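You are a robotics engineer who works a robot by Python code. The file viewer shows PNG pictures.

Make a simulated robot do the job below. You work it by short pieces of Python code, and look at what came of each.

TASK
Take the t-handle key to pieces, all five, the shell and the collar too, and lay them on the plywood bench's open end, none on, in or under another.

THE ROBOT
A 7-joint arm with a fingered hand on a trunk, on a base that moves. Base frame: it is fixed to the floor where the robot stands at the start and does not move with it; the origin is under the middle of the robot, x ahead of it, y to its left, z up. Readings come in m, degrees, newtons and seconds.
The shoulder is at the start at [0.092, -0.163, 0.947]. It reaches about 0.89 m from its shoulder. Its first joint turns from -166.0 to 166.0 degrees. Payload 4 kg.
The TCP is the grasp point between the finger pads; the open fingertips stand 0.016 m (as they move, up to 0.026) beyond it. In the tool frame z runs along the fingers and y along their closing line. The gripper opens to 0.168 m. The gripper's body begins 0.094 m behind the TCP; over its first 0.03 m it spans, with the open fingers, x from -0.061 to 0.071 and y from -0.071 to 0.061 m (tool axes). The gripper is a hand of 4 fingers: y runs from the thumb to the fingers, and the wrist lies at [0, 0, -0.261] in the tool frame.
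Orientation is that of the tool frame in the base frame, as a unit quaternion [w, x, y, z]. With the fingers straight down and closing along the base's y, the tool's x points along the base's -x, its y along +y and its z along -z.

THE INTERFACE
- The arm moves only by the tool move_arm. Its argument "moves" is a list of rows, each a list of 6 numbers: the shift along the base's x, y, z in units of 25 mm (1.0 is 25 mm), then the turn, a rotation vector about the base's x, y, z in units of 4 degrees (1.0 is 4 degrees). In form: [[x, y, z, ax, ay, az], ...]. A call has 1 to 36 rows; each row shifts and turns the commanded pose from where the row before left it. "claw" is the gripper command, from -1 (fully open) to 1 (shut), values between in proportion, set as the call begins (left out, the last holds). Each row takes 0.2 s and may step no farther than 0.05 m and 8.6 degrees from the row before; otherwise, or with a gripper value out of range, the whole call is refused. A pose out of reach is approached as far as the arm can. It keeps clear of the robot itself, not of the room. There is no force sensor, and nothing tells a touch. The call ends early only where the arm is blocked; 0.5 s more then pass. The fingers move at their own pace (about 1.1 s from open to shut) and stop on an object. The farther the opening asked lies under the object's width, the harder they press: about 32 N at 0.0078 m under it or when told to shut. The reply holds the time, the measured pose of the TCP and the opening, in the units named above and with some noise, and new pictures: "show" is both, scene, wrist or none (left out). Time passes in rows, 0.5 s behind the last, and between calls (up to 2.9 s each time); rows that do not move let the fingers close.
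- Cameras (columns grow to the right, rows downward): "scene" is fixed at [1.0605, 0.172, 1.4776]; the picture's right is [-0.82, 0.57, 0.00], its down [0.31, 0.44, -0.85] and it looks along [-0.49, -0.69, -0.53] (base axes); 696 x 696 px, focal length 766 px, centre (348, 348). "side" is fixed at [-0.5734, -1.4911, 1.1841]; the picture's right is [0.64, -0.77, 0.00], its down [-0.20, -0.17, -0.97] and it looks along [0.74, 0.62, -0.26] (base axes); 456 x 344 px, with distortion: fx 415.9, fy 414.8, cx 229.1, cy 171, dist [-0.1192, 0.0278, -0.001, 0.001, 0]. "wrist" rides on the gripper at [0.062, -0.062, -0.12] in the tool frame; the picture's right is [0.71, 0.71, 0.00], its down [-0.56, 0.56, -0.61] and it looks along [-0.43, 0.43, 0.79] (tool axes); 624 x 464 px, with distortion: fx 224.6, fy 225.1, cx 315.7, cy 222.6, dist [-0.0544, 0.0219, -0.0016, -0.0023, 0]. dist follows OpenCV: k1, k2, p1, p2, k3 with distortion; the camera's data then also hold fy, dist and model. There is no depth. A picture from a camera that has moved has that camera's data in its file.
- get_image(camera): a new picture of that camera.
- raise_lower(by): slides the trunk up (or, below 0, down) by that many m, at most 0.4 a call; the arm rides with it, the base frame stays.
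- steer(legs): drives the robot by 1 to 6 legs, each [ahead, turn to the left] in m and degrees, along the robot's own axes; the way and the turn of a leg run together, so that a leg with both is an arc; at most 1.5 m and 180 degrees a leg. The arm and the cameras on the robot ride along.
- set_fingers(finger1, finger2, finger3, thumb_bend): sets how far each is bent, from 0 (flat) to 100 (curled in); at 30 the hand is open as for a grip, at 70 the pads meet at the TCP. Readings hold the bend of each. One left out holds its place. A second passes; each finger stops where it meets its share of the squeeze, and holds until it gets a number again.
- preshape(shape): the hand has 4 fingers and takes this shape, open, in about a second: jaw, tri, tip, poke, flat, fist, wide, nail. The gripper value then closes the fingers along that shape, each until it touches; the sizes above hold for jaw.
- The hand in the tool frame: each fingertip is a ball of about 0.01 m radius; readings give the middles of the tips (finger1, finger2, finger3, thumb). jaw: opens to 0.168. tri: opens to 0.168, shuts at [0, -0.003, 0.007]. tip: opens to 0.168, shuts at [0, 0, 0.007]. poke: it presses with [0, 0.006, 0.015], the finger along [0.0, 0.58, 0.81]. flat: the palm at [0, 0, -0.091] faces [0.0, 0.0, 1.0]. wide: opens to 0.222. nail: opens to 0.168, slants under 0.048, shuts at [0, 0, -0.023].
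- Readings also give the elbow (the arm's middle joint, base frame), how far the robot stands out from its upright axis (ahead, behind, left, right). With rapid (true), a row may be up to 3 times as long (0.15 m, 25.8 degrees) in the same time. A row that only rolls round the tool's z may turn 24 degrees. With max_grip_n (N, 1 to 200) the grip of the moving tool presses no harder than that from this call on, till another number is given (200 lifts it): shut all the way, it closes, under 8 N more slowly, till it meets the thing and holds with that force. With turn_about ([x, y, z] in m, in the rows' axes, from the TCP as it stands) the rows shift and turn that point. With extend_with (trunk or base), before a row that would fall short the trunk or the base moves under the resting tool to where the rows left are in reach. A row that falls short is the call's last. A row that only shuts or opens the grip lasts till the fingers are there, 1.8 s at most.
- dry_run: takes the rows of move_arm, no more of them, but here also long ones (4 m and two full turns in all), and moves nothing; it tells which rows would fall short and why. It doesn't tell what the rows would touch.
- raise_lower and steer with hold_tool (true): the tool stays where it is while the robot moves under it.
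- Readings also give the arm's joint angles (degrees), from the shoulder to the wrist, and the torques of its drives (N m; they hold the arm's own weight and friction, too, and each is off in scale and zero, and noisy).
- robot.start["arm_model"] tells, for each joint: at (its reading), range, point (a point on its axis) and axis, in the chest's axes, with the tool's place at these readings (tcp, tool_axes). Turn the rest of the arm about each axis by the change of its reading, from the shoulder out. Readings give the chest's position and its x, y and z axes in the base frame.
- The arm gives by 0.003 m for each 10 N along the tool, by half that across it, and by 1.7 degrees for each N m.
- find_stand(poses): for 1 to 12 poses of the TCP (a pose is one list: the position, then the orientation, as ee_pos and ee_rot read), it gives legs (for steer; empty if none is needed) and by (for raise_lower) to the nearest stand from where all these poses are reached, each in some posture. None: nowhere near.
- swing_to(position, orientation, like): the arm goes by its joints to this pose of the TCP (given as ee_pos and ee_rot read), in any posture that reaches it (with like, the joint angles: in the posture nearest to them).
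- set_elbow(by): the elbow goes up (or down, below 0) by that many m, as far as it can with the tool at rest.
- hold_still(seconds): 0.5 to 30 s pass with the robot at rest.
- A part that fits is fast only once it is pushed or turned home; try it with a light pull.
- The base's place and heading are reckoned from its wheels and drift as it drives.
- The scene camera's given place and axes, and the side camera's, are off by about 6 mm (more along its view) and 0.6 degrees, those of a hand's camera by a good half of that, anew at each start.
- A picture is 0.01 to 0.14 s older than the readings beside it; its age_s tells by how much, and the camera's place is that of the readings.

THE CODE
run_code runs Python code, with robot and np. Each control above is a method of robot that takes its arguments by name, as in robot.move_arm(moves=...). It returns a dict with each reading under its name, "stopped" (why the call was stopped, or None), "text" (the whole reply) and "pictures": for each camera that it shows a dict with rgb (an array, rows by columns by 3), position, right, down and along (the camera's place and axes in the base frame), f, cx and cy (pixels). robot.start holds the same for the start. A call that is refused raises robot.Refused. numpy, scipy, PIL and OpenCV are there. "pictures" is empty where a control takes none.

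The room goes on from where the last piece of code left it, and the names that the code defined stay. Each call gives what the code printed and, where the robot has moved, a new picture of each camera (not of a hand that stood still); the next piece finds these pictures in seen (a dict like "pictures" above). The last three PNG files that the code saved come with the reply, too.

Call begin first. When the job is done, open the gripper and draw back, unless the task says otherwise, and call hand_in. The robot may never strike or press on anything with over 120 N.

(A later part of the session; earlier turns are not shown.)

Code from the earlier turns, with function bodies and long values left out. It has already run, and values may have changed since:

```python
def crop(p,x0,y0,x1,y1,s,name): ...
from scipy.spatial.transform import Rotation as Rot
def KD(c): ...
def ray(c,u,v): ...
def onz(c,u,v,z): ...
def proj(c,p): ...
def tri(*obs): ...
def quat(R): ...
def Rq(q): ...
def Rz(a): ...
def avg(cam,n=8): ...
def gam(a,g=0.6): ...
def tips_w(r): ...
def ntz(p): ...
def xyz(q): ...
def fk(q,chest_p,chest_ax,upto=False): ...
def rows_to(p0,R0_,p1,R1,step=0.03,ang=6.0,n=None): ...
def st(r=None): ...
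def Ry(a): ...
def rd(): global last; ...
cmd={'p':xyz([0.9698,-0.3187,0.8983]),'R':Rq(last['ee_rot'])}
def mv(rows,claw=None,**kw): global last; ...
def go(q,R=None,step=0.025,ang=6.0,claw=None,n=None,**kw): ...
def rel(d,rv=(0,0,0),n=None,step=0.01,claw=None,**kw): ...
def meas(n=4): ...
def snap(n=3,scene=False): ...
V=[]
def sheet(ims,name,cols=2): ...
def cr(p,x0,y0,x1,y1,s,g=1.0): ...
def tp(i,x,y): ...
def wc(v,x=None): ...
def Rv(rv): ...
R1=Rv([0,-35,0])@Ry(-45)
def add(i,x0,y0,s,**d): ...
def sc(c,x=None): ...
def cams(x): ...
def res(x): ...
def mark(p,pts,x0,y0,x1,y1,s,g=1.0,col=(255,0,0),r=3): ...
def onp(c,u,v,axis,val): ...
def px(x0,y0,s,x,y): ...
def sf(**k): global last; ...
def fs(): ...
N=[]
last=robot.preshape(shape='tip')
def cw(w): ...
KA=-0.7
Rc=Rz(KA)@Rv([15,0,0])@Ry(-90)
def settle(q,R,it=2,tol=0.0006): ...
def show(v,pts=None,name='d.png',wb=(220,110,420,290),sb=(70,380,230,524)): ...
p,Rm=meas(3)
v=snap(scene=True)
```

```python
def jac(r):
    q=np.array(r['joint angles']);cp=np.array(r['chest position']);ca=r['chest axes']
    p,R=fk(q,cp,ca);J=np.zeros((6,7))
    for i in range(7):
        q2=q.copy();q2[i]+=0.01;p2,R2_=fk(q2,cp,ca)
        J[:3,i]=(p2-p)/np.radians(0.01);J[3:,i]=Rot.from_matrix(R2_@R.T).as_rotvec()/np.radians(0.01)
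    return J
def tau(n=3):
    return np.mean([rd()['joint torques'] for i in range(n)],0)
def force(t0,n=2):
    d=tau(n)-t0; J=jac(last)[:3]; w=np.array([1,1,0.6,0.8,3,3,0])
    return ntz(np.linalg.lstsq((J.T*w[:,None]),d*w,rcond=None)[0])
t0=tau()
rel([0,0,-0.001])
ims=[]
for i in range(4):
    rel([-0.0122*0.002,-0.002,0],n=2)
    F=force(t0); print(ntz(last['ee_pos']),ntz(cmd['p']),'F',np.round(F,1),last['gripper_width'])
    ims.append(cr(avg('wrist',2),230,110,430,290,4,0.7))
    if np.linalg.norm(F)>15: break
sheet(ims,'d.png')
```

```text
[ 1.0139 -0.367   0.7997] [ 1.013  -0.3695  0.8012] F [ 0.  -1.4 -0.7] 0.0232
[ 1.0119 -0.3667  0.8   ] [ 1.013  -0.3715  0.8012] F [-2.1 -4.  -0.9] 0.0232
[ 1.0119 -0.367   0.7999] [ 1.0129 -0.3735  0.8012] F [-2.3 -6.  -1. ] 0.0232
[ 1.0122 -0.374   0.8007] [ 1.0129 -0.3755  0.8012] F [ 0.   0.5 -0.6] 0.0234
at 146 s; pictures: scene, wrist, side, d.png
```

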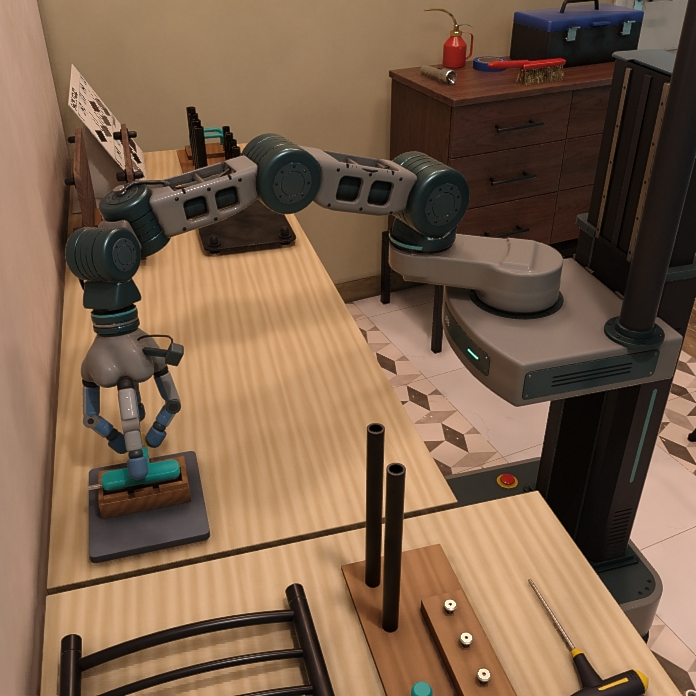

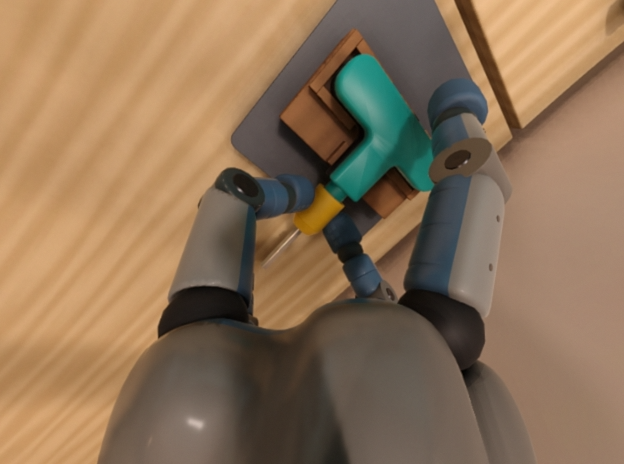

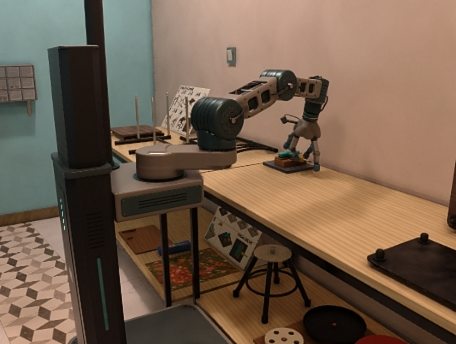

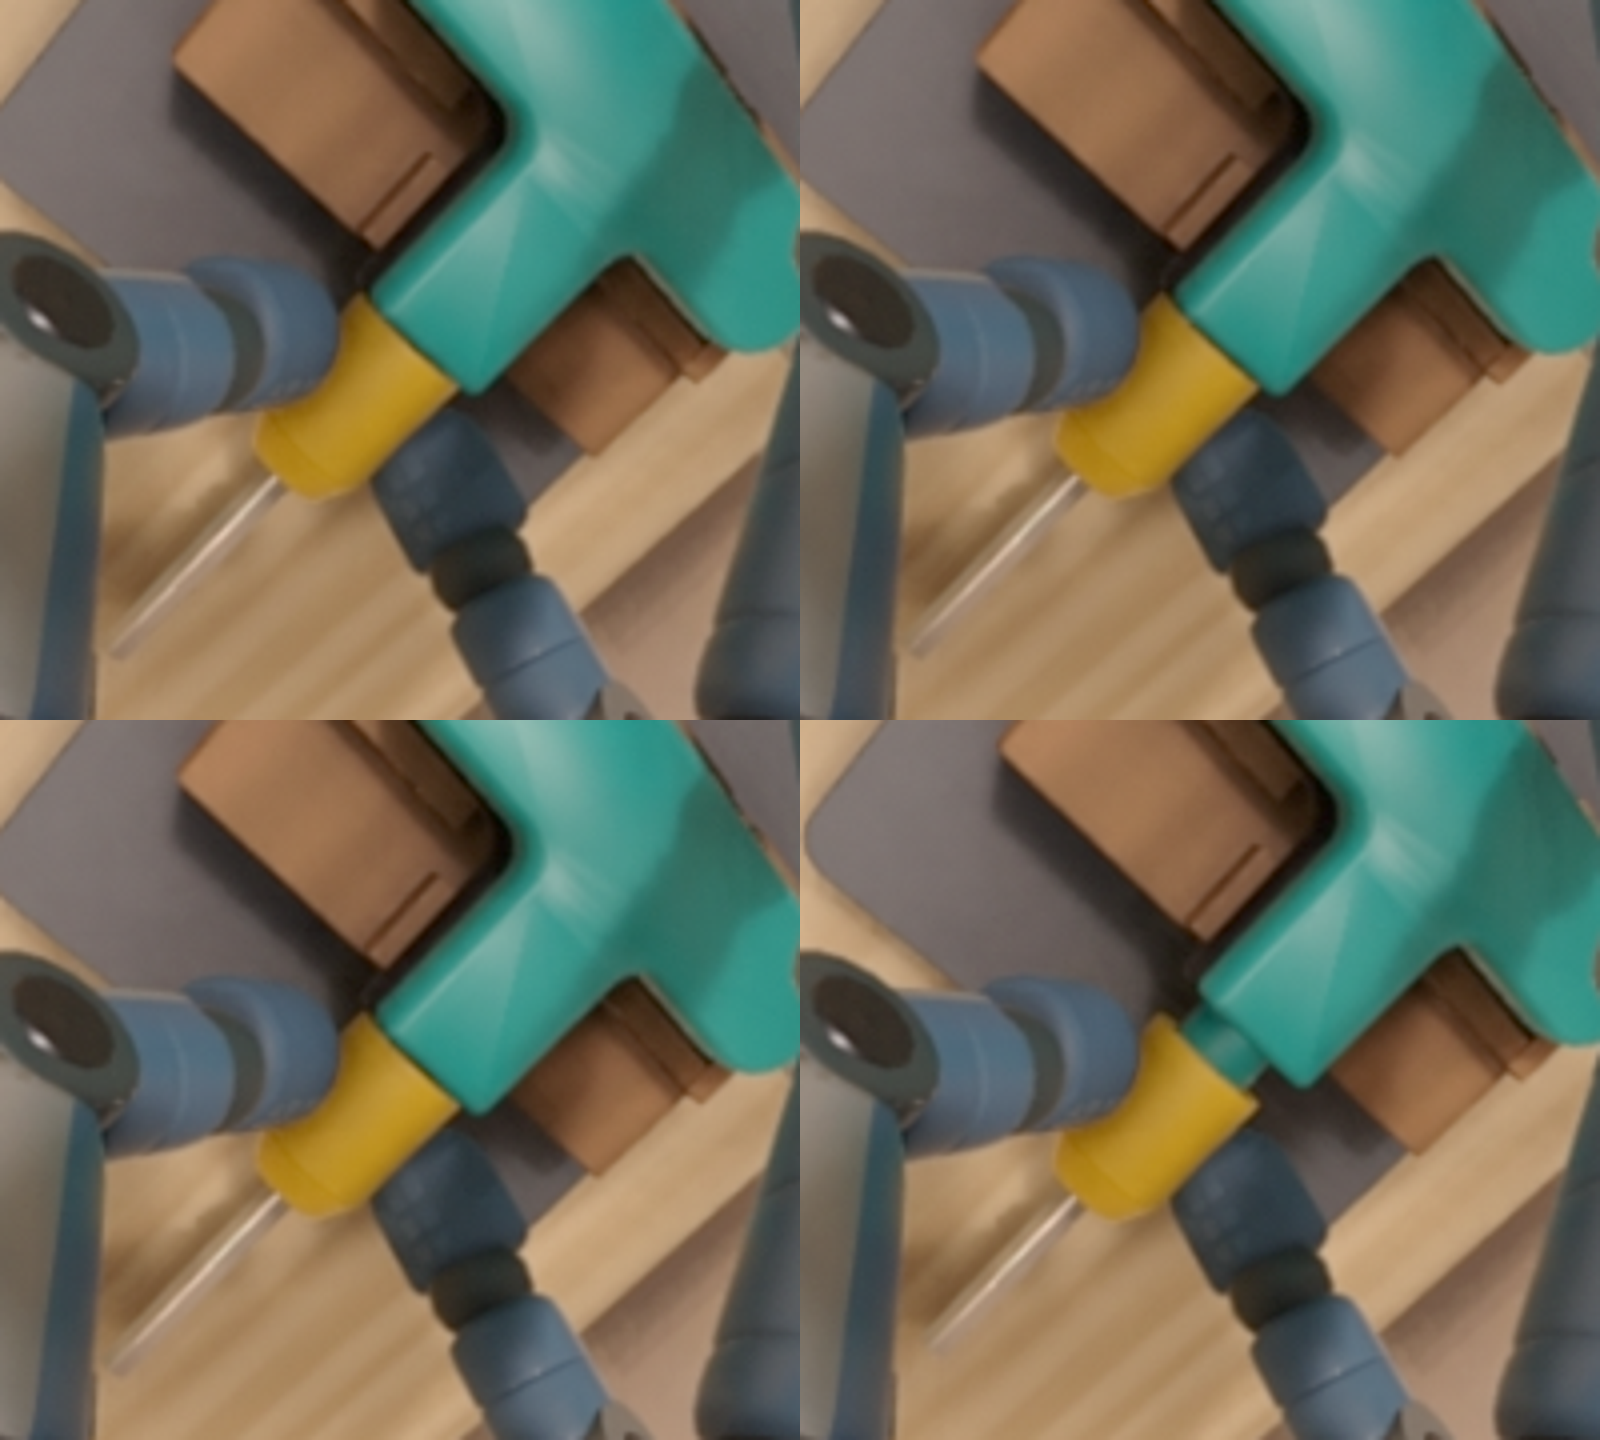

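```python
rel([0,0,-0.001])
ims=[]
for i in range(4):
    rel([-0.0122*0.006,-0.006,0],n=3)
    F=force(t0); print(ntz(last['ee_pos']),ntz(cmd['p']),'F',np.round(F,1),last['gripper_width'],ntz(tips_w(last))[0])
    ims.append(cr(avg('wrist',2),230,90,450,280,3.5,0.7))
    if np.linalg.norm(F)>5: break
sheet(ims,'d.png')
sheet([cr(avg('scene',3),70,400,210,520,5,0.7),cr(avg('side',3),265,125,335,185,10,0.7)],'c.png')
```

```text
[ 1.0126 -0.3805  0.7978] [ 1.0128 -0.3815  0.8002] F [-0.3  0.1 -1.1] 0.0234 [ 1.0144 -0.2852  0.818 ]
[ 1.0129 -0.3864  0.7987] [ 1.0128 -0.3875  0.8002] F [ 0.5  0.3 -1.6] 0.0234 [ 1.0147 -0.2911  0.8189]
[ 1.0127 -0.3923  0.7989] [ 1.0127 -0.3935  0.8002] F [ 0.1  0.4 -1. ] 0.0234 [ 1.0146 -0.297   0.8191]
[ 1.0131 -0.3974  0.7993] [ 1.0126 -0.3995  0.8002] F [-0.2  0.4 -0.8] 0.0232 [ 1.015  -0.3021  0.8195]
at 155 s; pictures: scene, wrist, side, d.png, c.png
```

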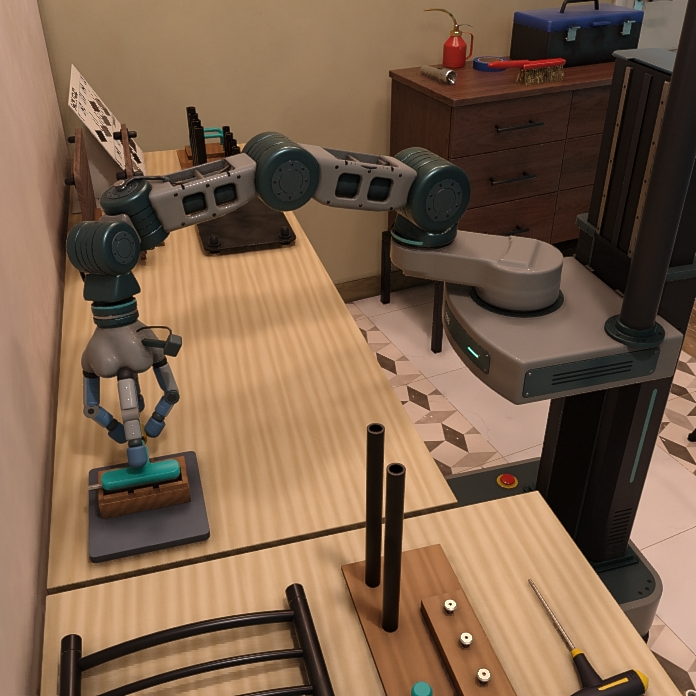

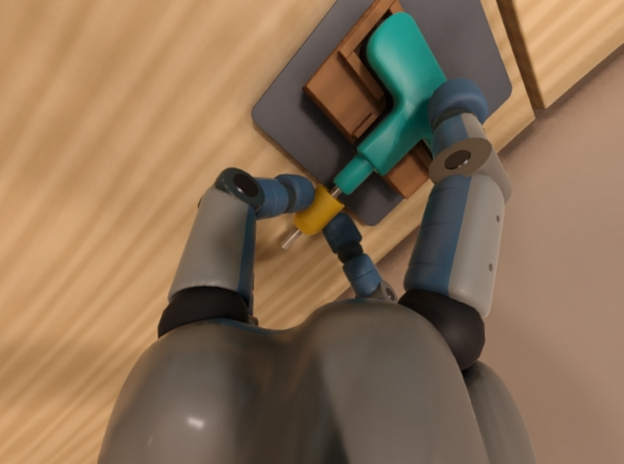

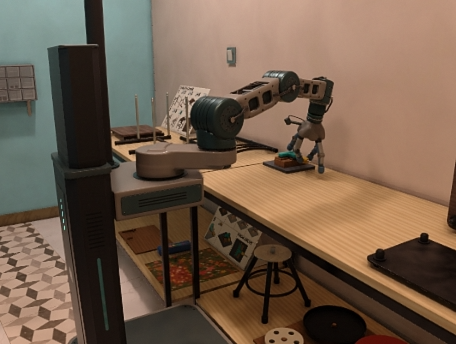

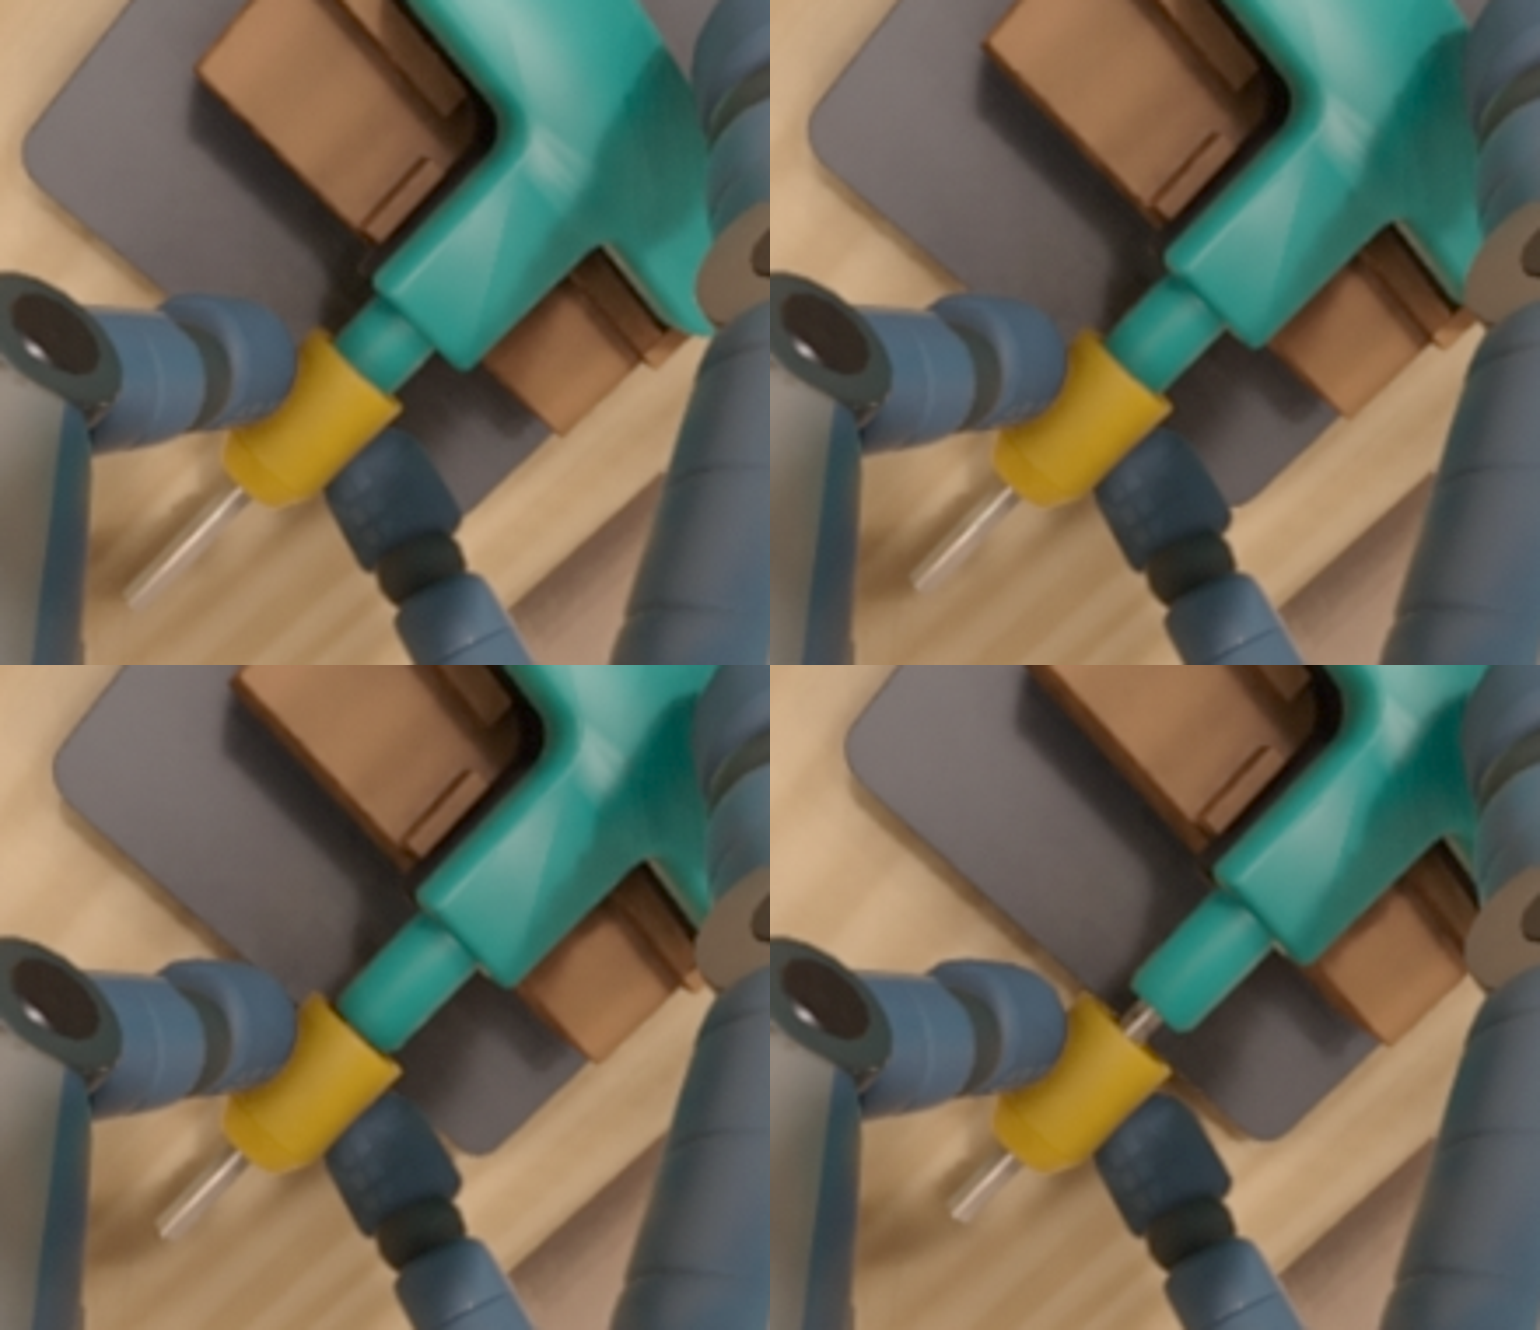

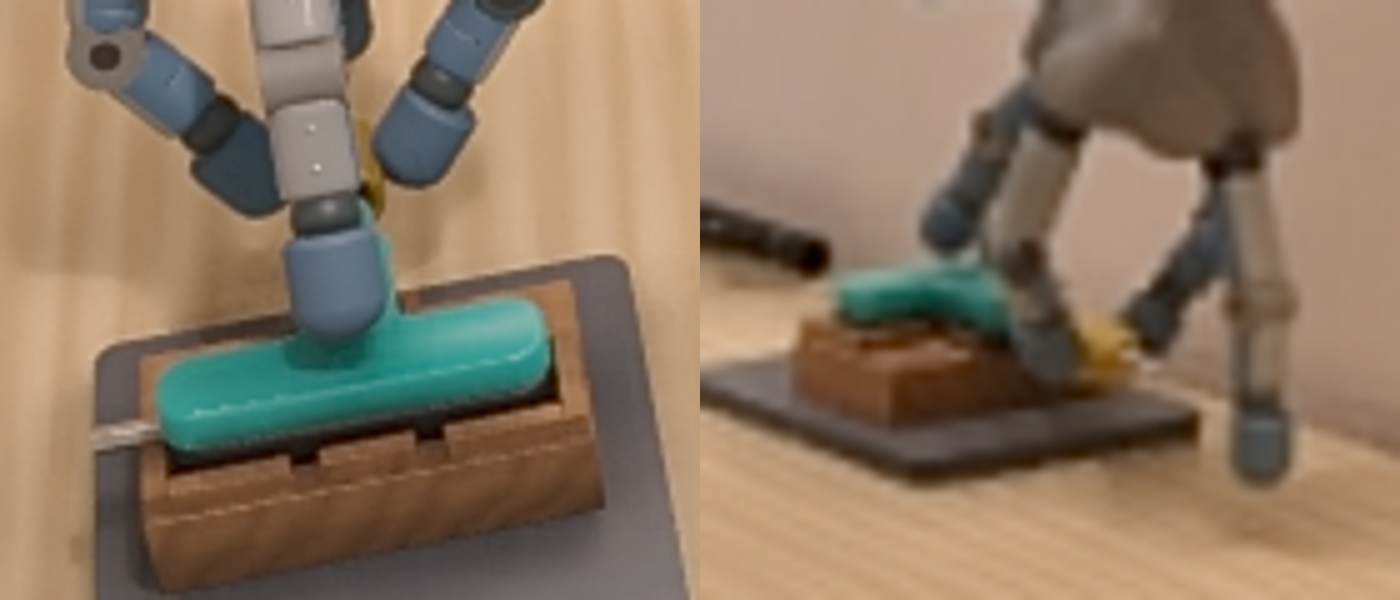

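```python
ims=[]
for i in range(4):
    d=[0.012,0.016,0.02,0.027][i]
    rel([-0.0122*d,-d,0],step=0.003)
    F=force(t0); print(ntz(last['ee_pos']),ntz(cmd['p']),'F',np.round(F,1),last['gripper_width'],ntz(tips_w(last))[0])
    ims.append(cr(avg('wrist',2),230,70,450,260,3.5,0.7))
    if np.linalg.norm(F)>4: break
sheet(ims,'d.png')
sheet([cr(avg('scene',3),70,380,210,520,5,0.7),cr(avg('side',3),265,120,335,190,10,0.7)],'c.png')
```

```text
[ 1.0127 -0.4117  0.7991] [ 1.0125 -0.4115  0.8002] F [-0.1  0.5 -0.7] 0.0228 [ 1.0146 -0.3164  0.8193]
[ 1.0122 -0.426   0.7984] [ 1.0123 -0.4275  0.8002] F [-0.2  0.4 -0.7] 0.0231 [ 1.014  -0.3307  0.8186]
[ 1.0111 -0.4462  0.7984] [ 1.012  -0.4475  0.8002] F [-0.1  0.4 -1.1] 0.0231 [ 1.013  -0.3509  0.8186]
[ 1.0132 -0.4734  0.7986] [ 1.0117 -0.4745  0.8002] F [-0.4  0.3 -0.7] 0.0235 [ 1.015  -0.3781  0.8188]
at 165 s; pictures: scene, wrist, side, d.png, c.png
```

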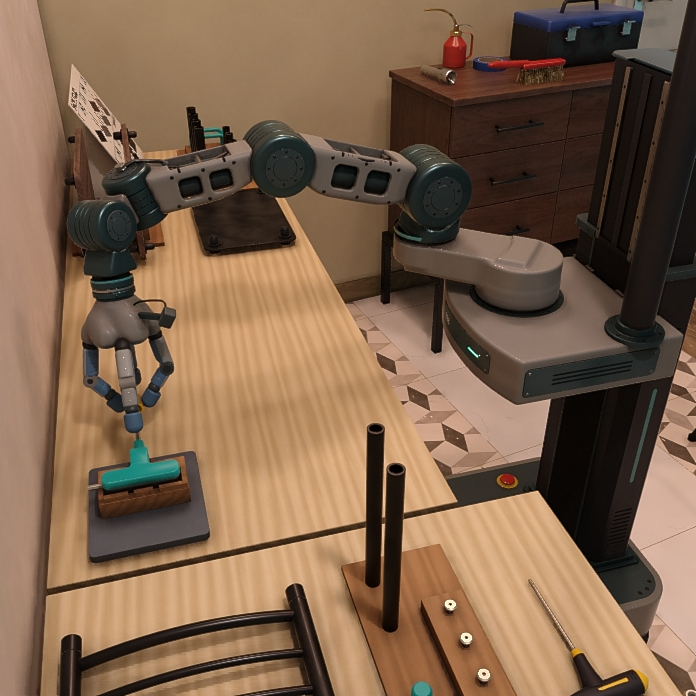

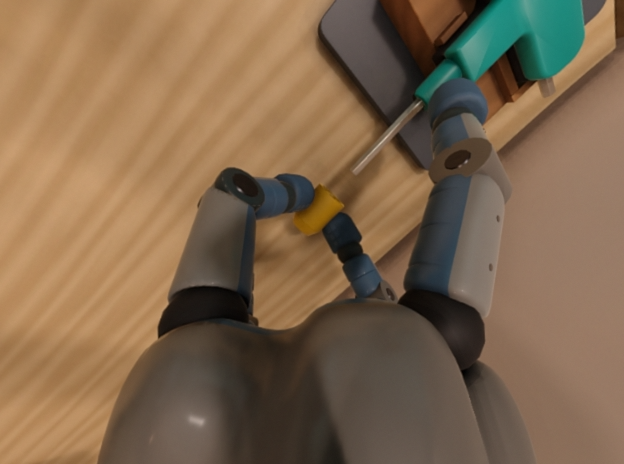

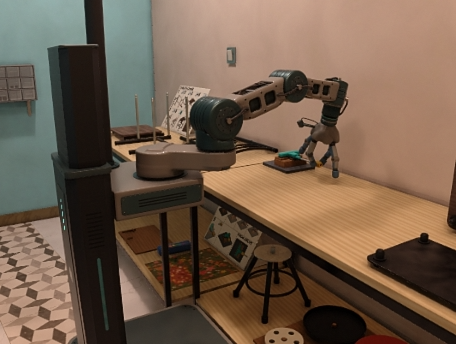

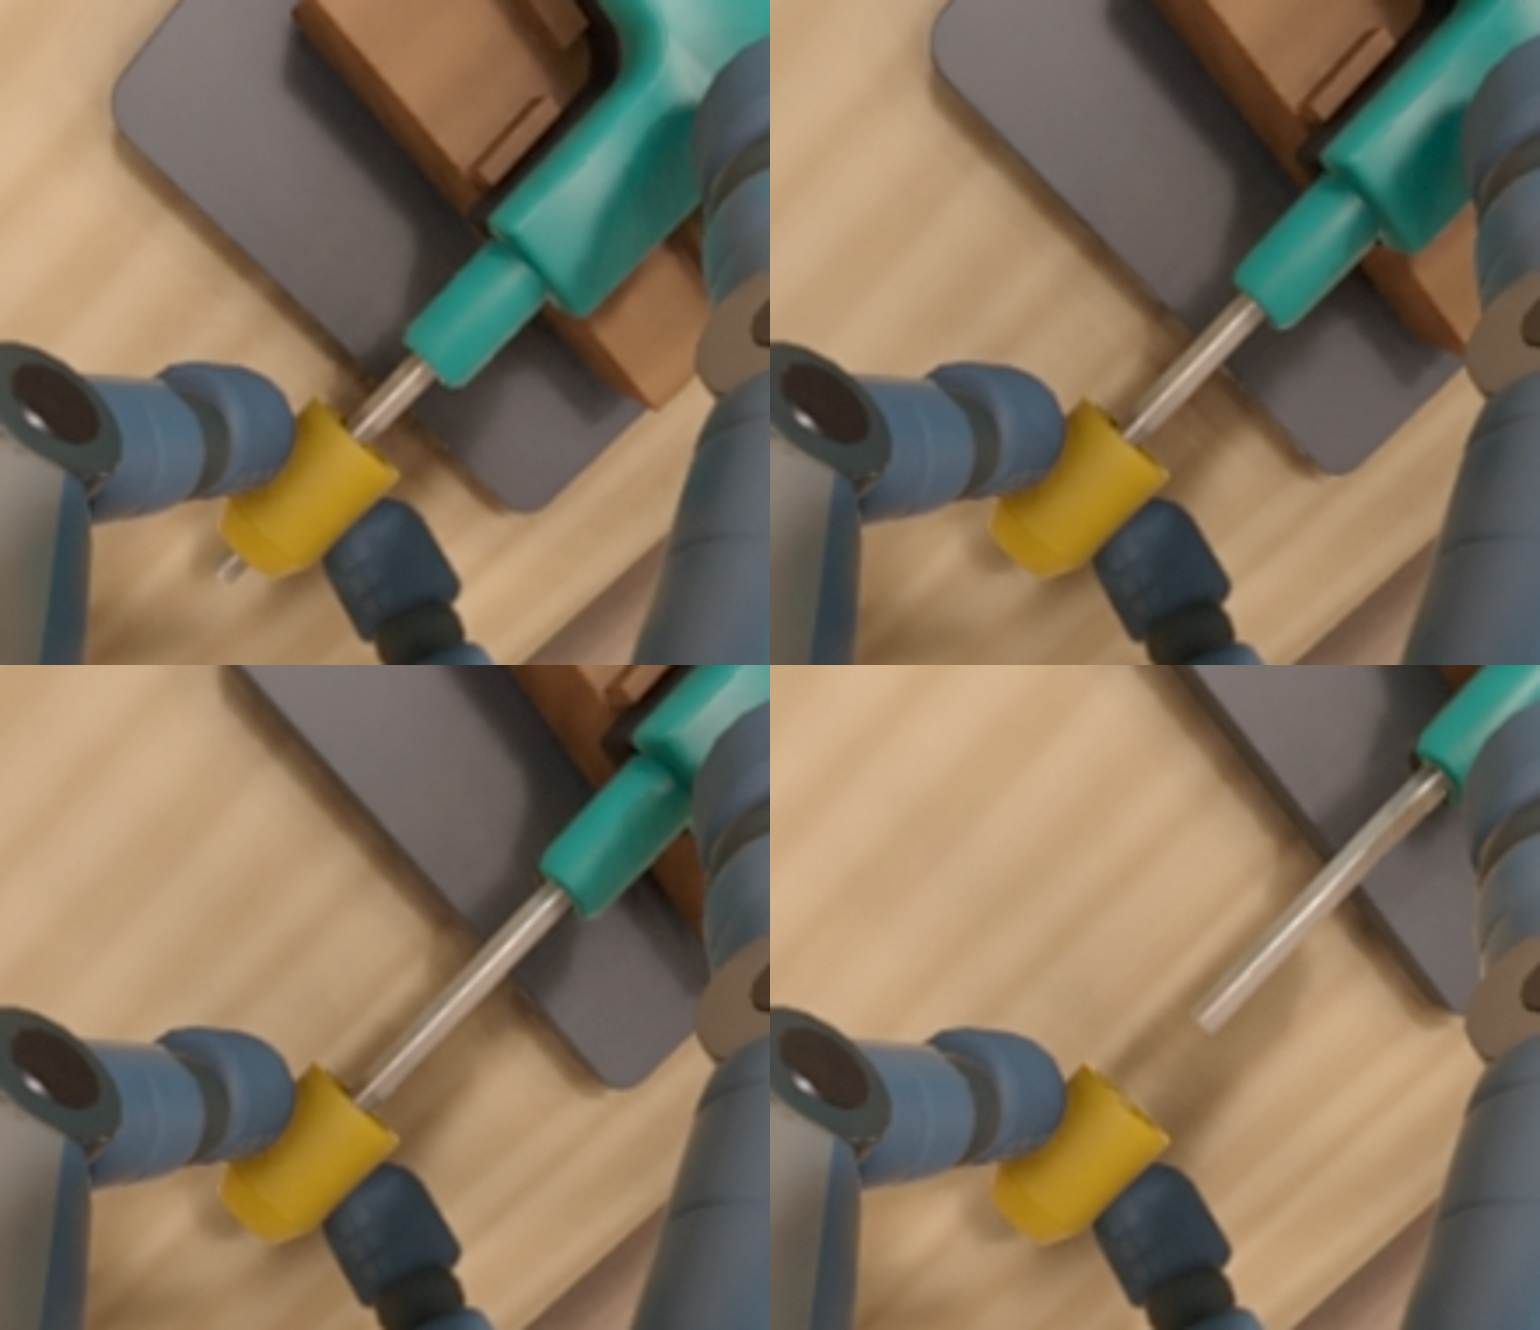

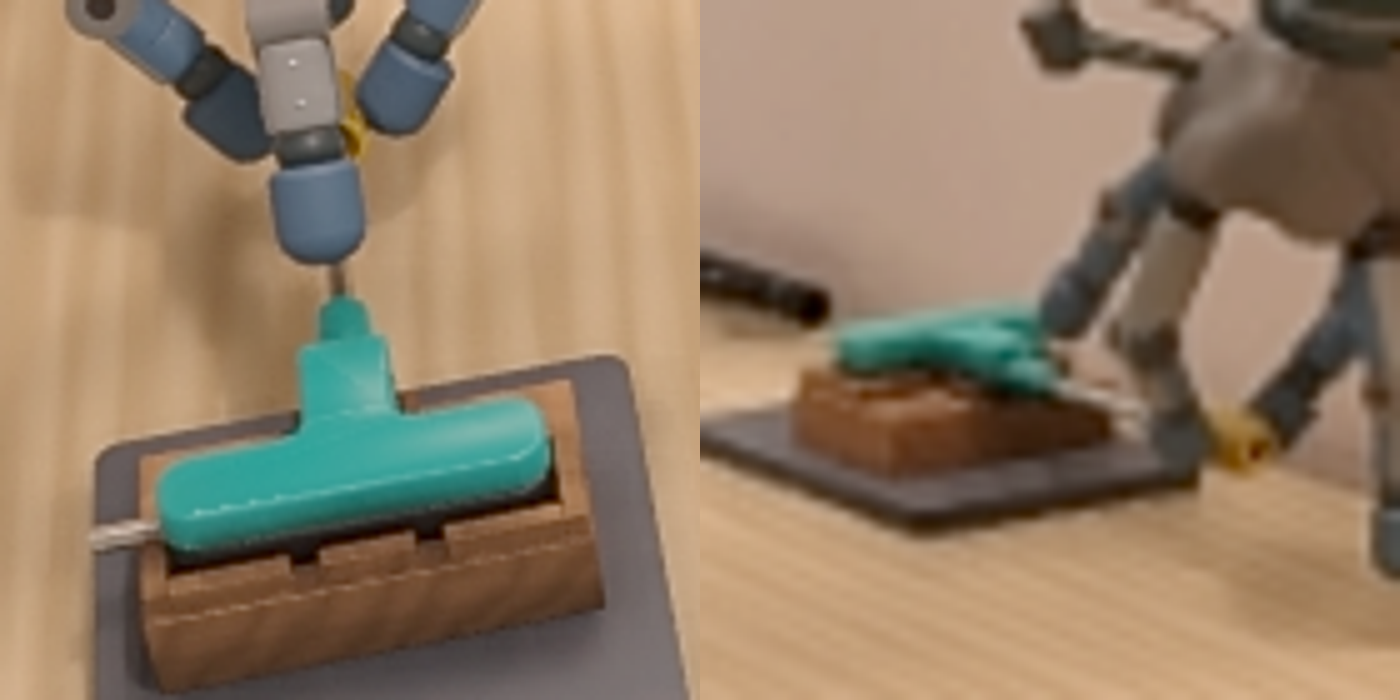

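```python
go([1.0,-0.49,0.86],step=0.01)
go([0.87,-0.60,0.85],Ry(0),step=0.012,ang=4)
go([0.87,-0.60,0.778],Ry(0),step=0.008); st()
t0=tau()
for i in range(8):
    rel([0,0,-0.002],n=1)
    F=force(t0); print(ntz(last['ee_pos']),ntz(cmd['p']),'F',np.round(F,1),last['gripper_width'])
    if F[2]<-2.5 or last['ee_pos'][2]<0.7635: break
v=snap(scene=True); show(v,sb=(140,280,300,424))
crop(gam(v['side']['rgb'],0.7),280,130,380,210,10,'c.png')
```

```text
t 174.5 ntz [ 0.87   -0.5972  0.7777] rv [-0.34 -0.06 -0.05] w 0.0235 stop None 
  q [90.4, -91.4, 85.3, 4.5, -69.6, 90.4, -19.9] tau [-0.57, 0.36, -15.51, -5.75, 0.15, -0.02, 0.02] 
  bend [27.0, 67.0, 27.0, 65.0] tips [[0.0973, 0.0002, 0.0051], [-0.0001, 0.0171, 0.0051], [-0.0966, -0.0006, 0.005], [-0.0002, -0.0175, 0.0042]]
[ 0.8701 -0.5978  0.7768] [ 0.87  -0.6    0.776] F [-0.3  0.2  0.3] 0.0235
[ 0.8698 -0.5971  0.7742] [ 0.87  -0.6    0.774] F [-0.1  0.  -0.1] 0.0235
[ 0.8711 -0.5973  0.7723] [ 0.87  -0.6    0.772] F [ 0.1  0.  -0.2] 0.0235
[ 0.8712 -0.5972  0.7701] [ 0.87 -0.6   0.77] F [-0.   0.  -0.1] 0.0235
[ 0.8697 -0.5981  0.7678] [ 0.87  -0.6    0.768] F [ 0.2  0.  -0.1] 0.0235
[ 0.8697 -0.5963  0.7675] [ 0.87  -0.6    0.766] F [-0.   0.   0.3] 0.0235
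[ 0.8704 -0.5981  0.7658] [ 0.87  -0.6    0.764] F [-0.1  0.1 -0.5] 0.0235
[ 0.8714 -0.5974  0.7625] [ 0.87  -0.6    0.762] F [-1.9  0.3 -3.6] 0.0237
at 190 s; pictures: scene, wrist, side, d.png, c.png
```

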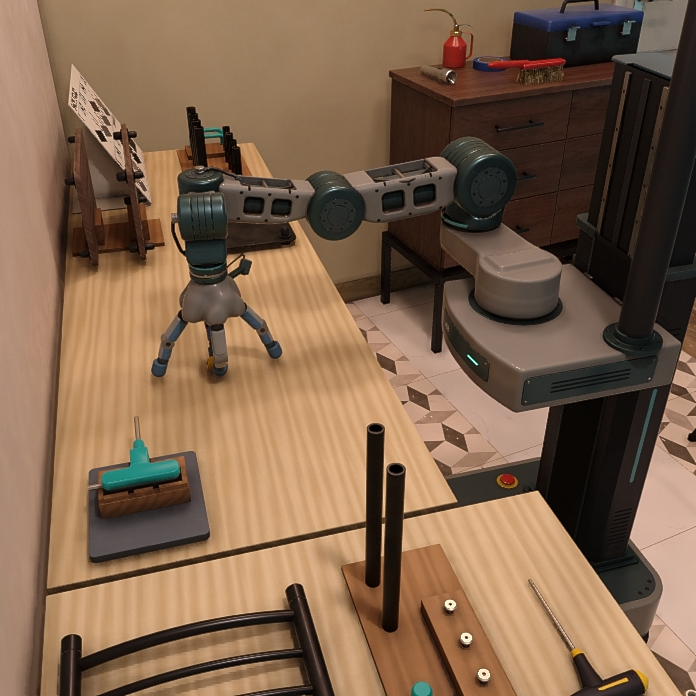

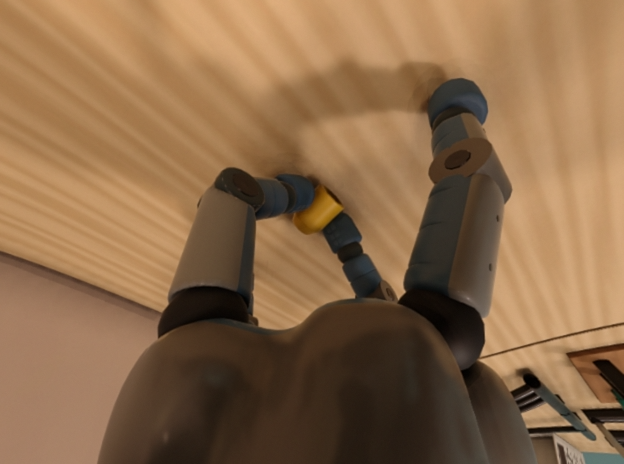

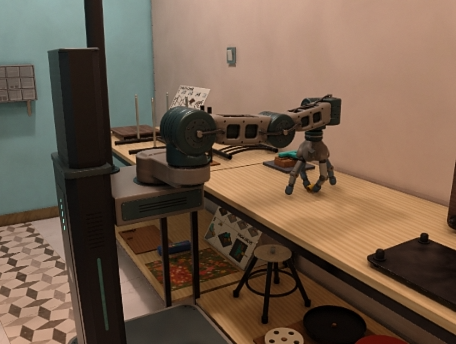

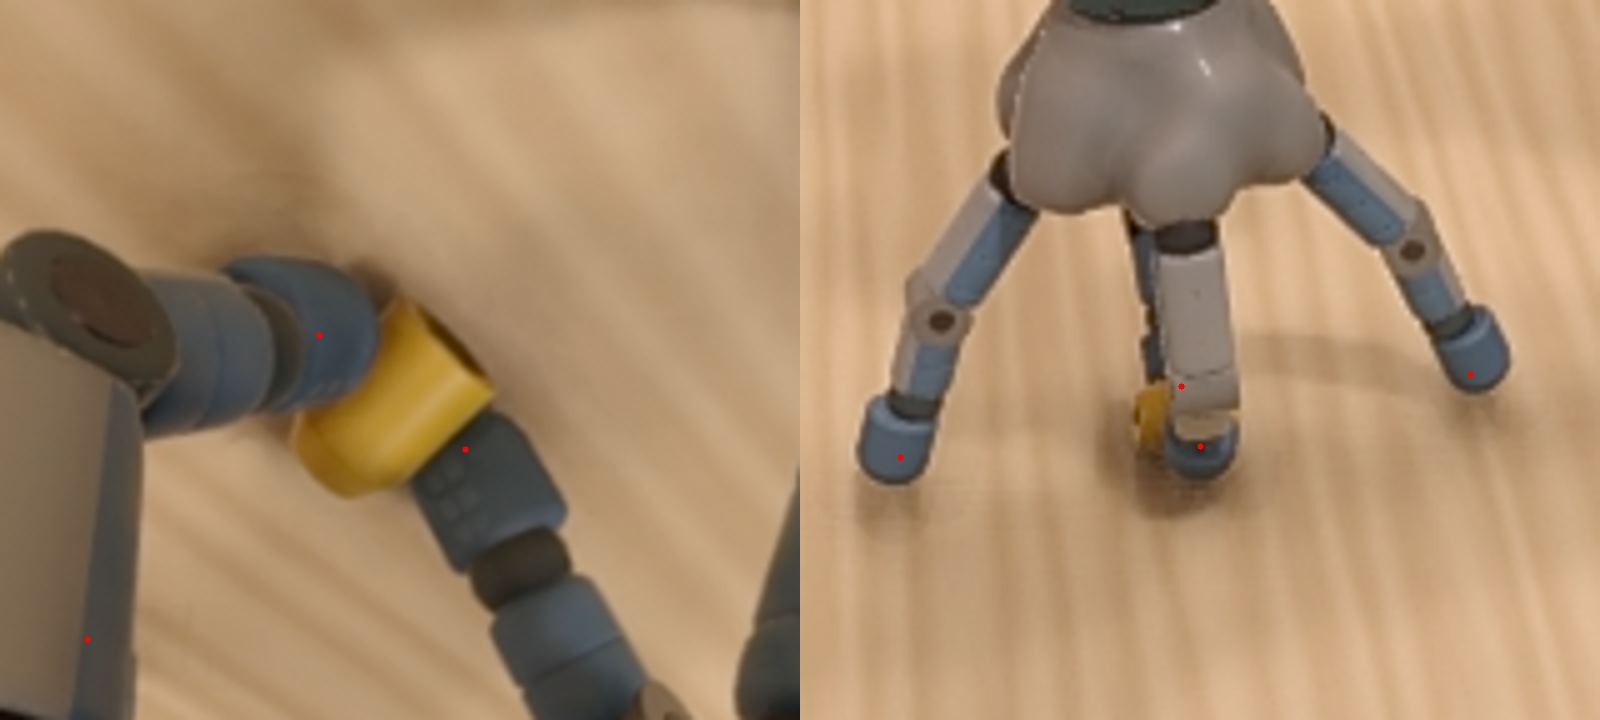

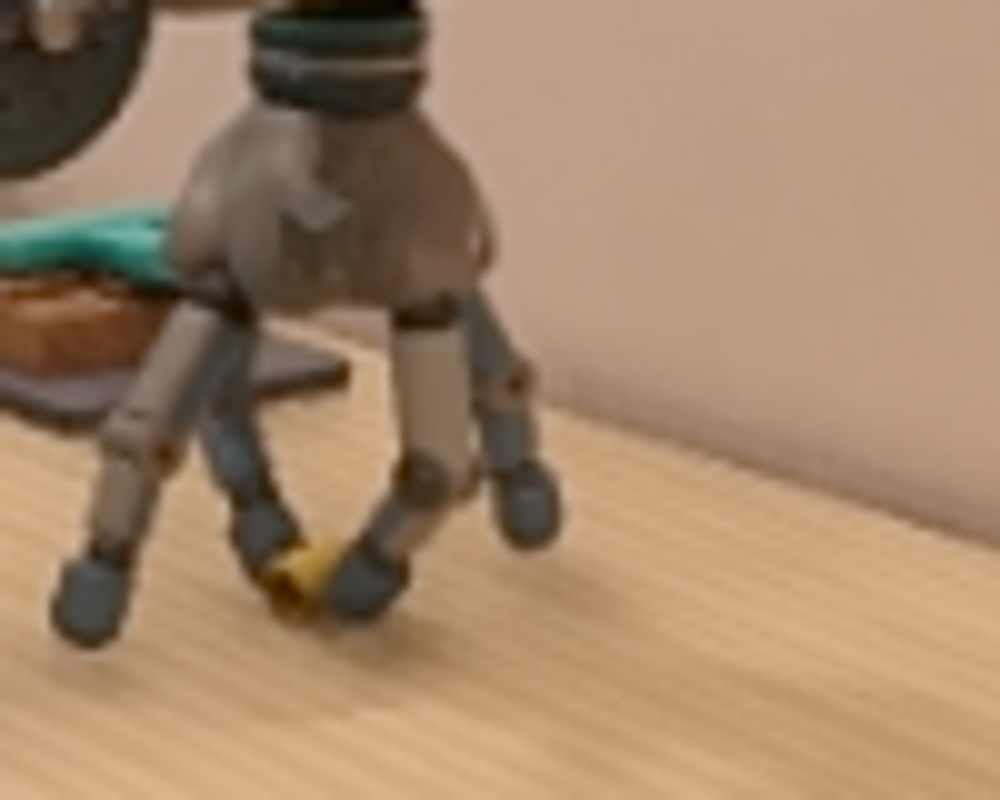

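```python
ims=[]
mv([[0]*6]*4,max_grip_n=4); F=force(t0); print(ntz(last['ee_pos']),'F',np.round(F,1)); fs()
ims.append(cr(avg('wrist',2),250,150,390,270,5,0.7))
for i in range(2):
    rel([0,0,-0.0013],n=1); F=force(t0); print(ntz(last['ee_pos']),'F',np.round(F,1)); fs()
    if F[2]<-4: break
ims.append(cr(avg('wrist',2),250,150,390,270,5,0.7))
mv([[0]*6]*4,claw=cw(0.029)); fs(); rd()
ims.append(cr(avg('wrist',2),250,150,390,270,5,0.7))
mv([[0]*6]*4,claw=cw(0.038)); fs(); last=robot.hold_still(seconds=2)
ims.append(cr(avg('wrist',2),250,150,390,270,5,0.7))
sheet(ims,'d.png')
```

```text
[ 0.8707 -0.5972  0.762 ] F [-2.1  0.1 -2.8]
0.0241 tip [20.0, 66.0, 20.0, 64.0] [[0.1061, 0.0005, -0.0001], [-0.0002, 0.0192, 0.0062], [-0.1059, 0.0004, -0.0001], [0.0002, -0.0199, 0.006]]
[ 0.8724 -0.5972  0.7588] F [-0.2 -0.  -1. ]
0.0231 tip [20.0, 66.0, 20.0, 64.0] [[0.1065, 0.0002, 0.0007], [0.0004, 0.0187, 0.0054], [-0.1068, 0.0001, 0.0], [0.0007, -0.0193, 0.0054]]
[ 0.8701 -0.5972  0.7589] F [-0.1 -0.  -2.3]
0.0231 tip [20.0, 66.0, 20.0, 64.0] [[0.1065, 0.0002, 0.0007], [0.0004, 0.0187, 0.0054], [-0.1068, 0.0001, 0.0], [0.0007, -0.0193, 0.0054]]
0.0288 tip [6.0, 63.0, 6.0, 63.0] [[0.1227, -0.0001, -0.0117], [0.001, 0.0239, 0.0066], [-0.1227, 0.0005, -0.0114], [0.0002, -0.0238, 0.0063]]
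0.0385 tip [5.0, 61.0, 5.0, 60.0] [[0.1247, 0.0, -0.0118], [0.0001, 0.0278, 0.0065], [-0.1242, 0.0, -0.012], [-0.0001, -0.0275, 0.0065]]
at 201 s; pictures: scene, wrist, side, d.png
```

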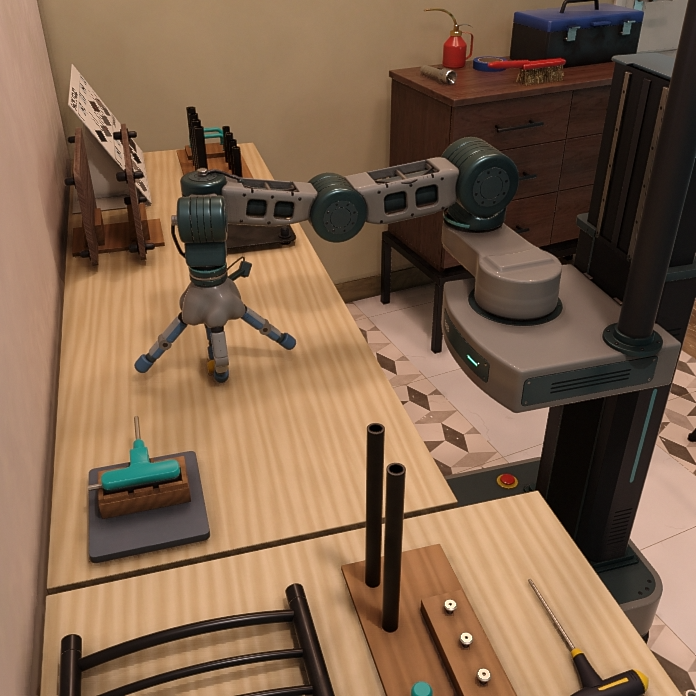

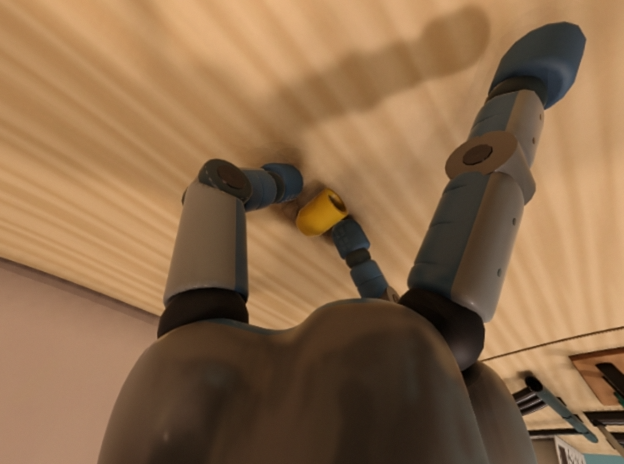

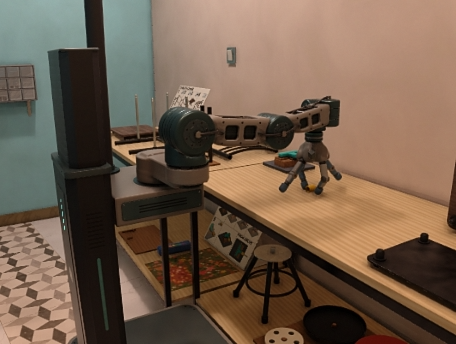

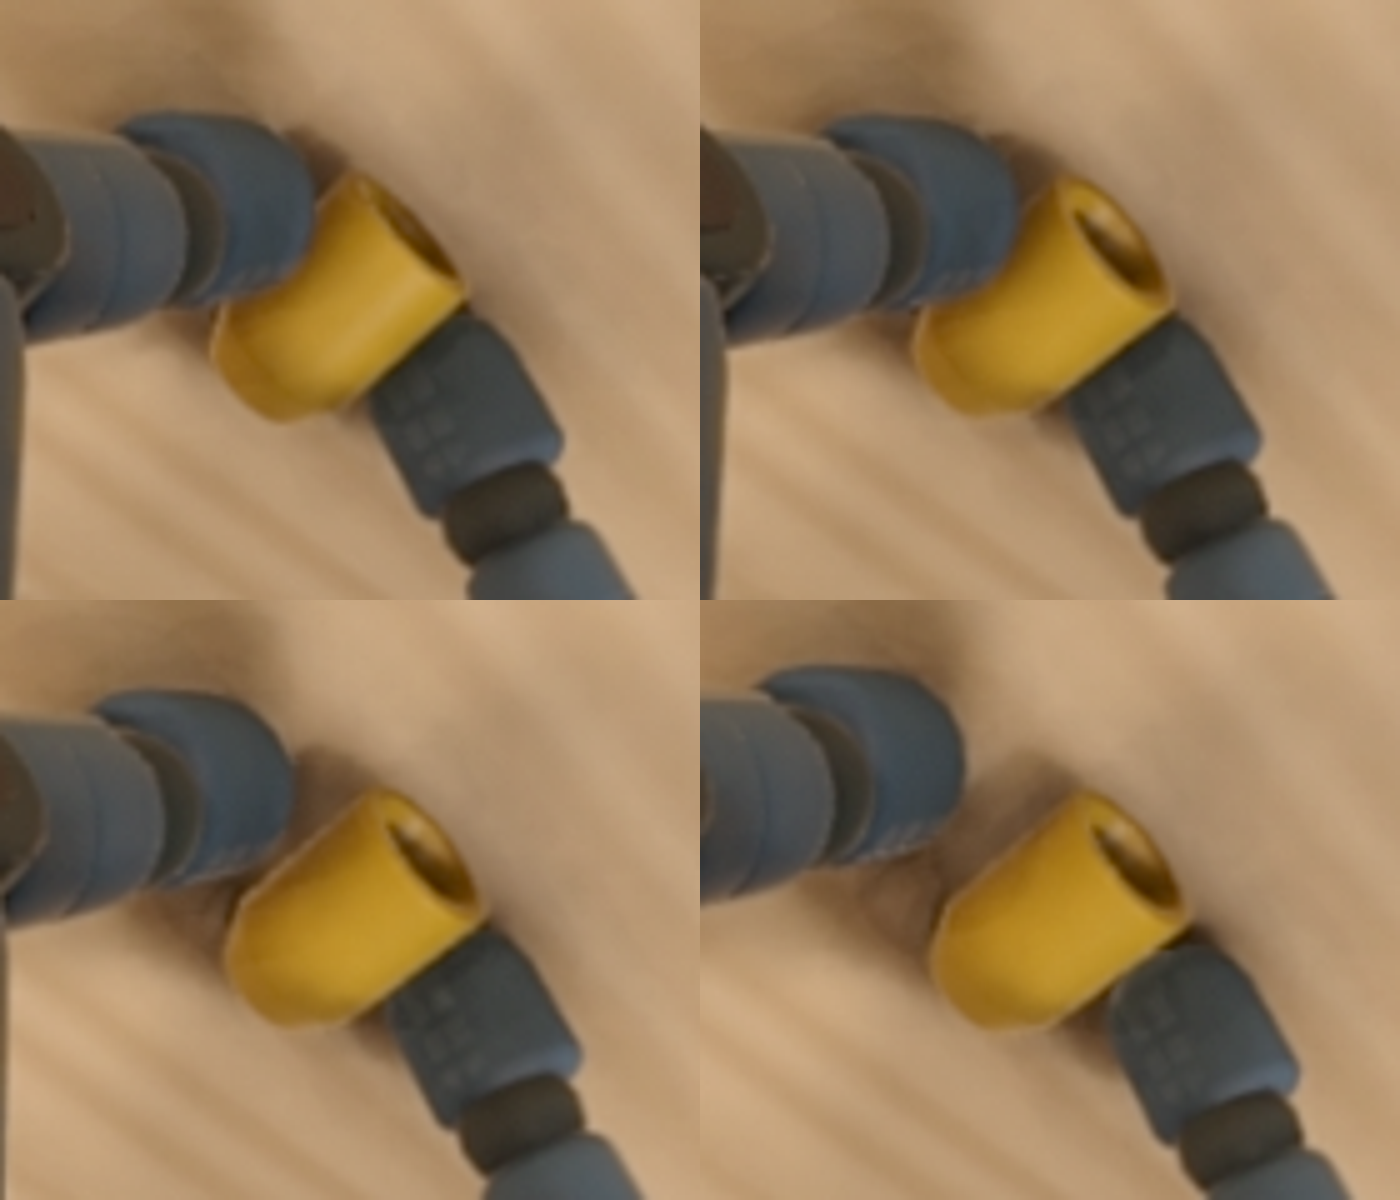

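```python
mv([[0]*6]*3,claw=cw(0.06))
go([0.87,-0.60,0.87],step=0.01); print(last['trunk travel left (down, up)'],last['chest position'])
vc=snap(scene=True)
last=robot.preshape(shape='jaw')
go([0.93,-0.42,0.90],Ry(-45))
go([0.95,-0.35,0.90],R1)
go([0.955,-0.335,0.85],R1); v=snap(scene=True); st(); V.append(v)
crop(gam(v['rgb'],0.6),220,120,420,240,7,'a.png')
crop(gam(v['scene']['rgb'],0.6),80,400,220,530,7,'b.png')
```

```text
[-0.492, 0.098] [0.1255, -0.5783, 1.02]
t 213.3 ntz [ 0.9409 -0.3823  0.8851] rv [  4.8  -13.41 -44.78] w 0.1674 stop None 
  q [50.9, -74.7, 74.6, 2.1, -81.9, 96.1, 59.5] tau [0.02, 0.26, -15.13, -5.14, 0.29, 0.16, 0.01] 
  bend [30.0, 30.0, 30.0, 29.0] tips [[0.0938, -0.0003, 0.0072], [0.0, 0.0941, 0.0067], [-0.0943, 0.0001, 0.0066], [0.0, -0.0928, 0.0065]]
at 213 s; pictures: scene, wrist, side, a.png, b.png
```

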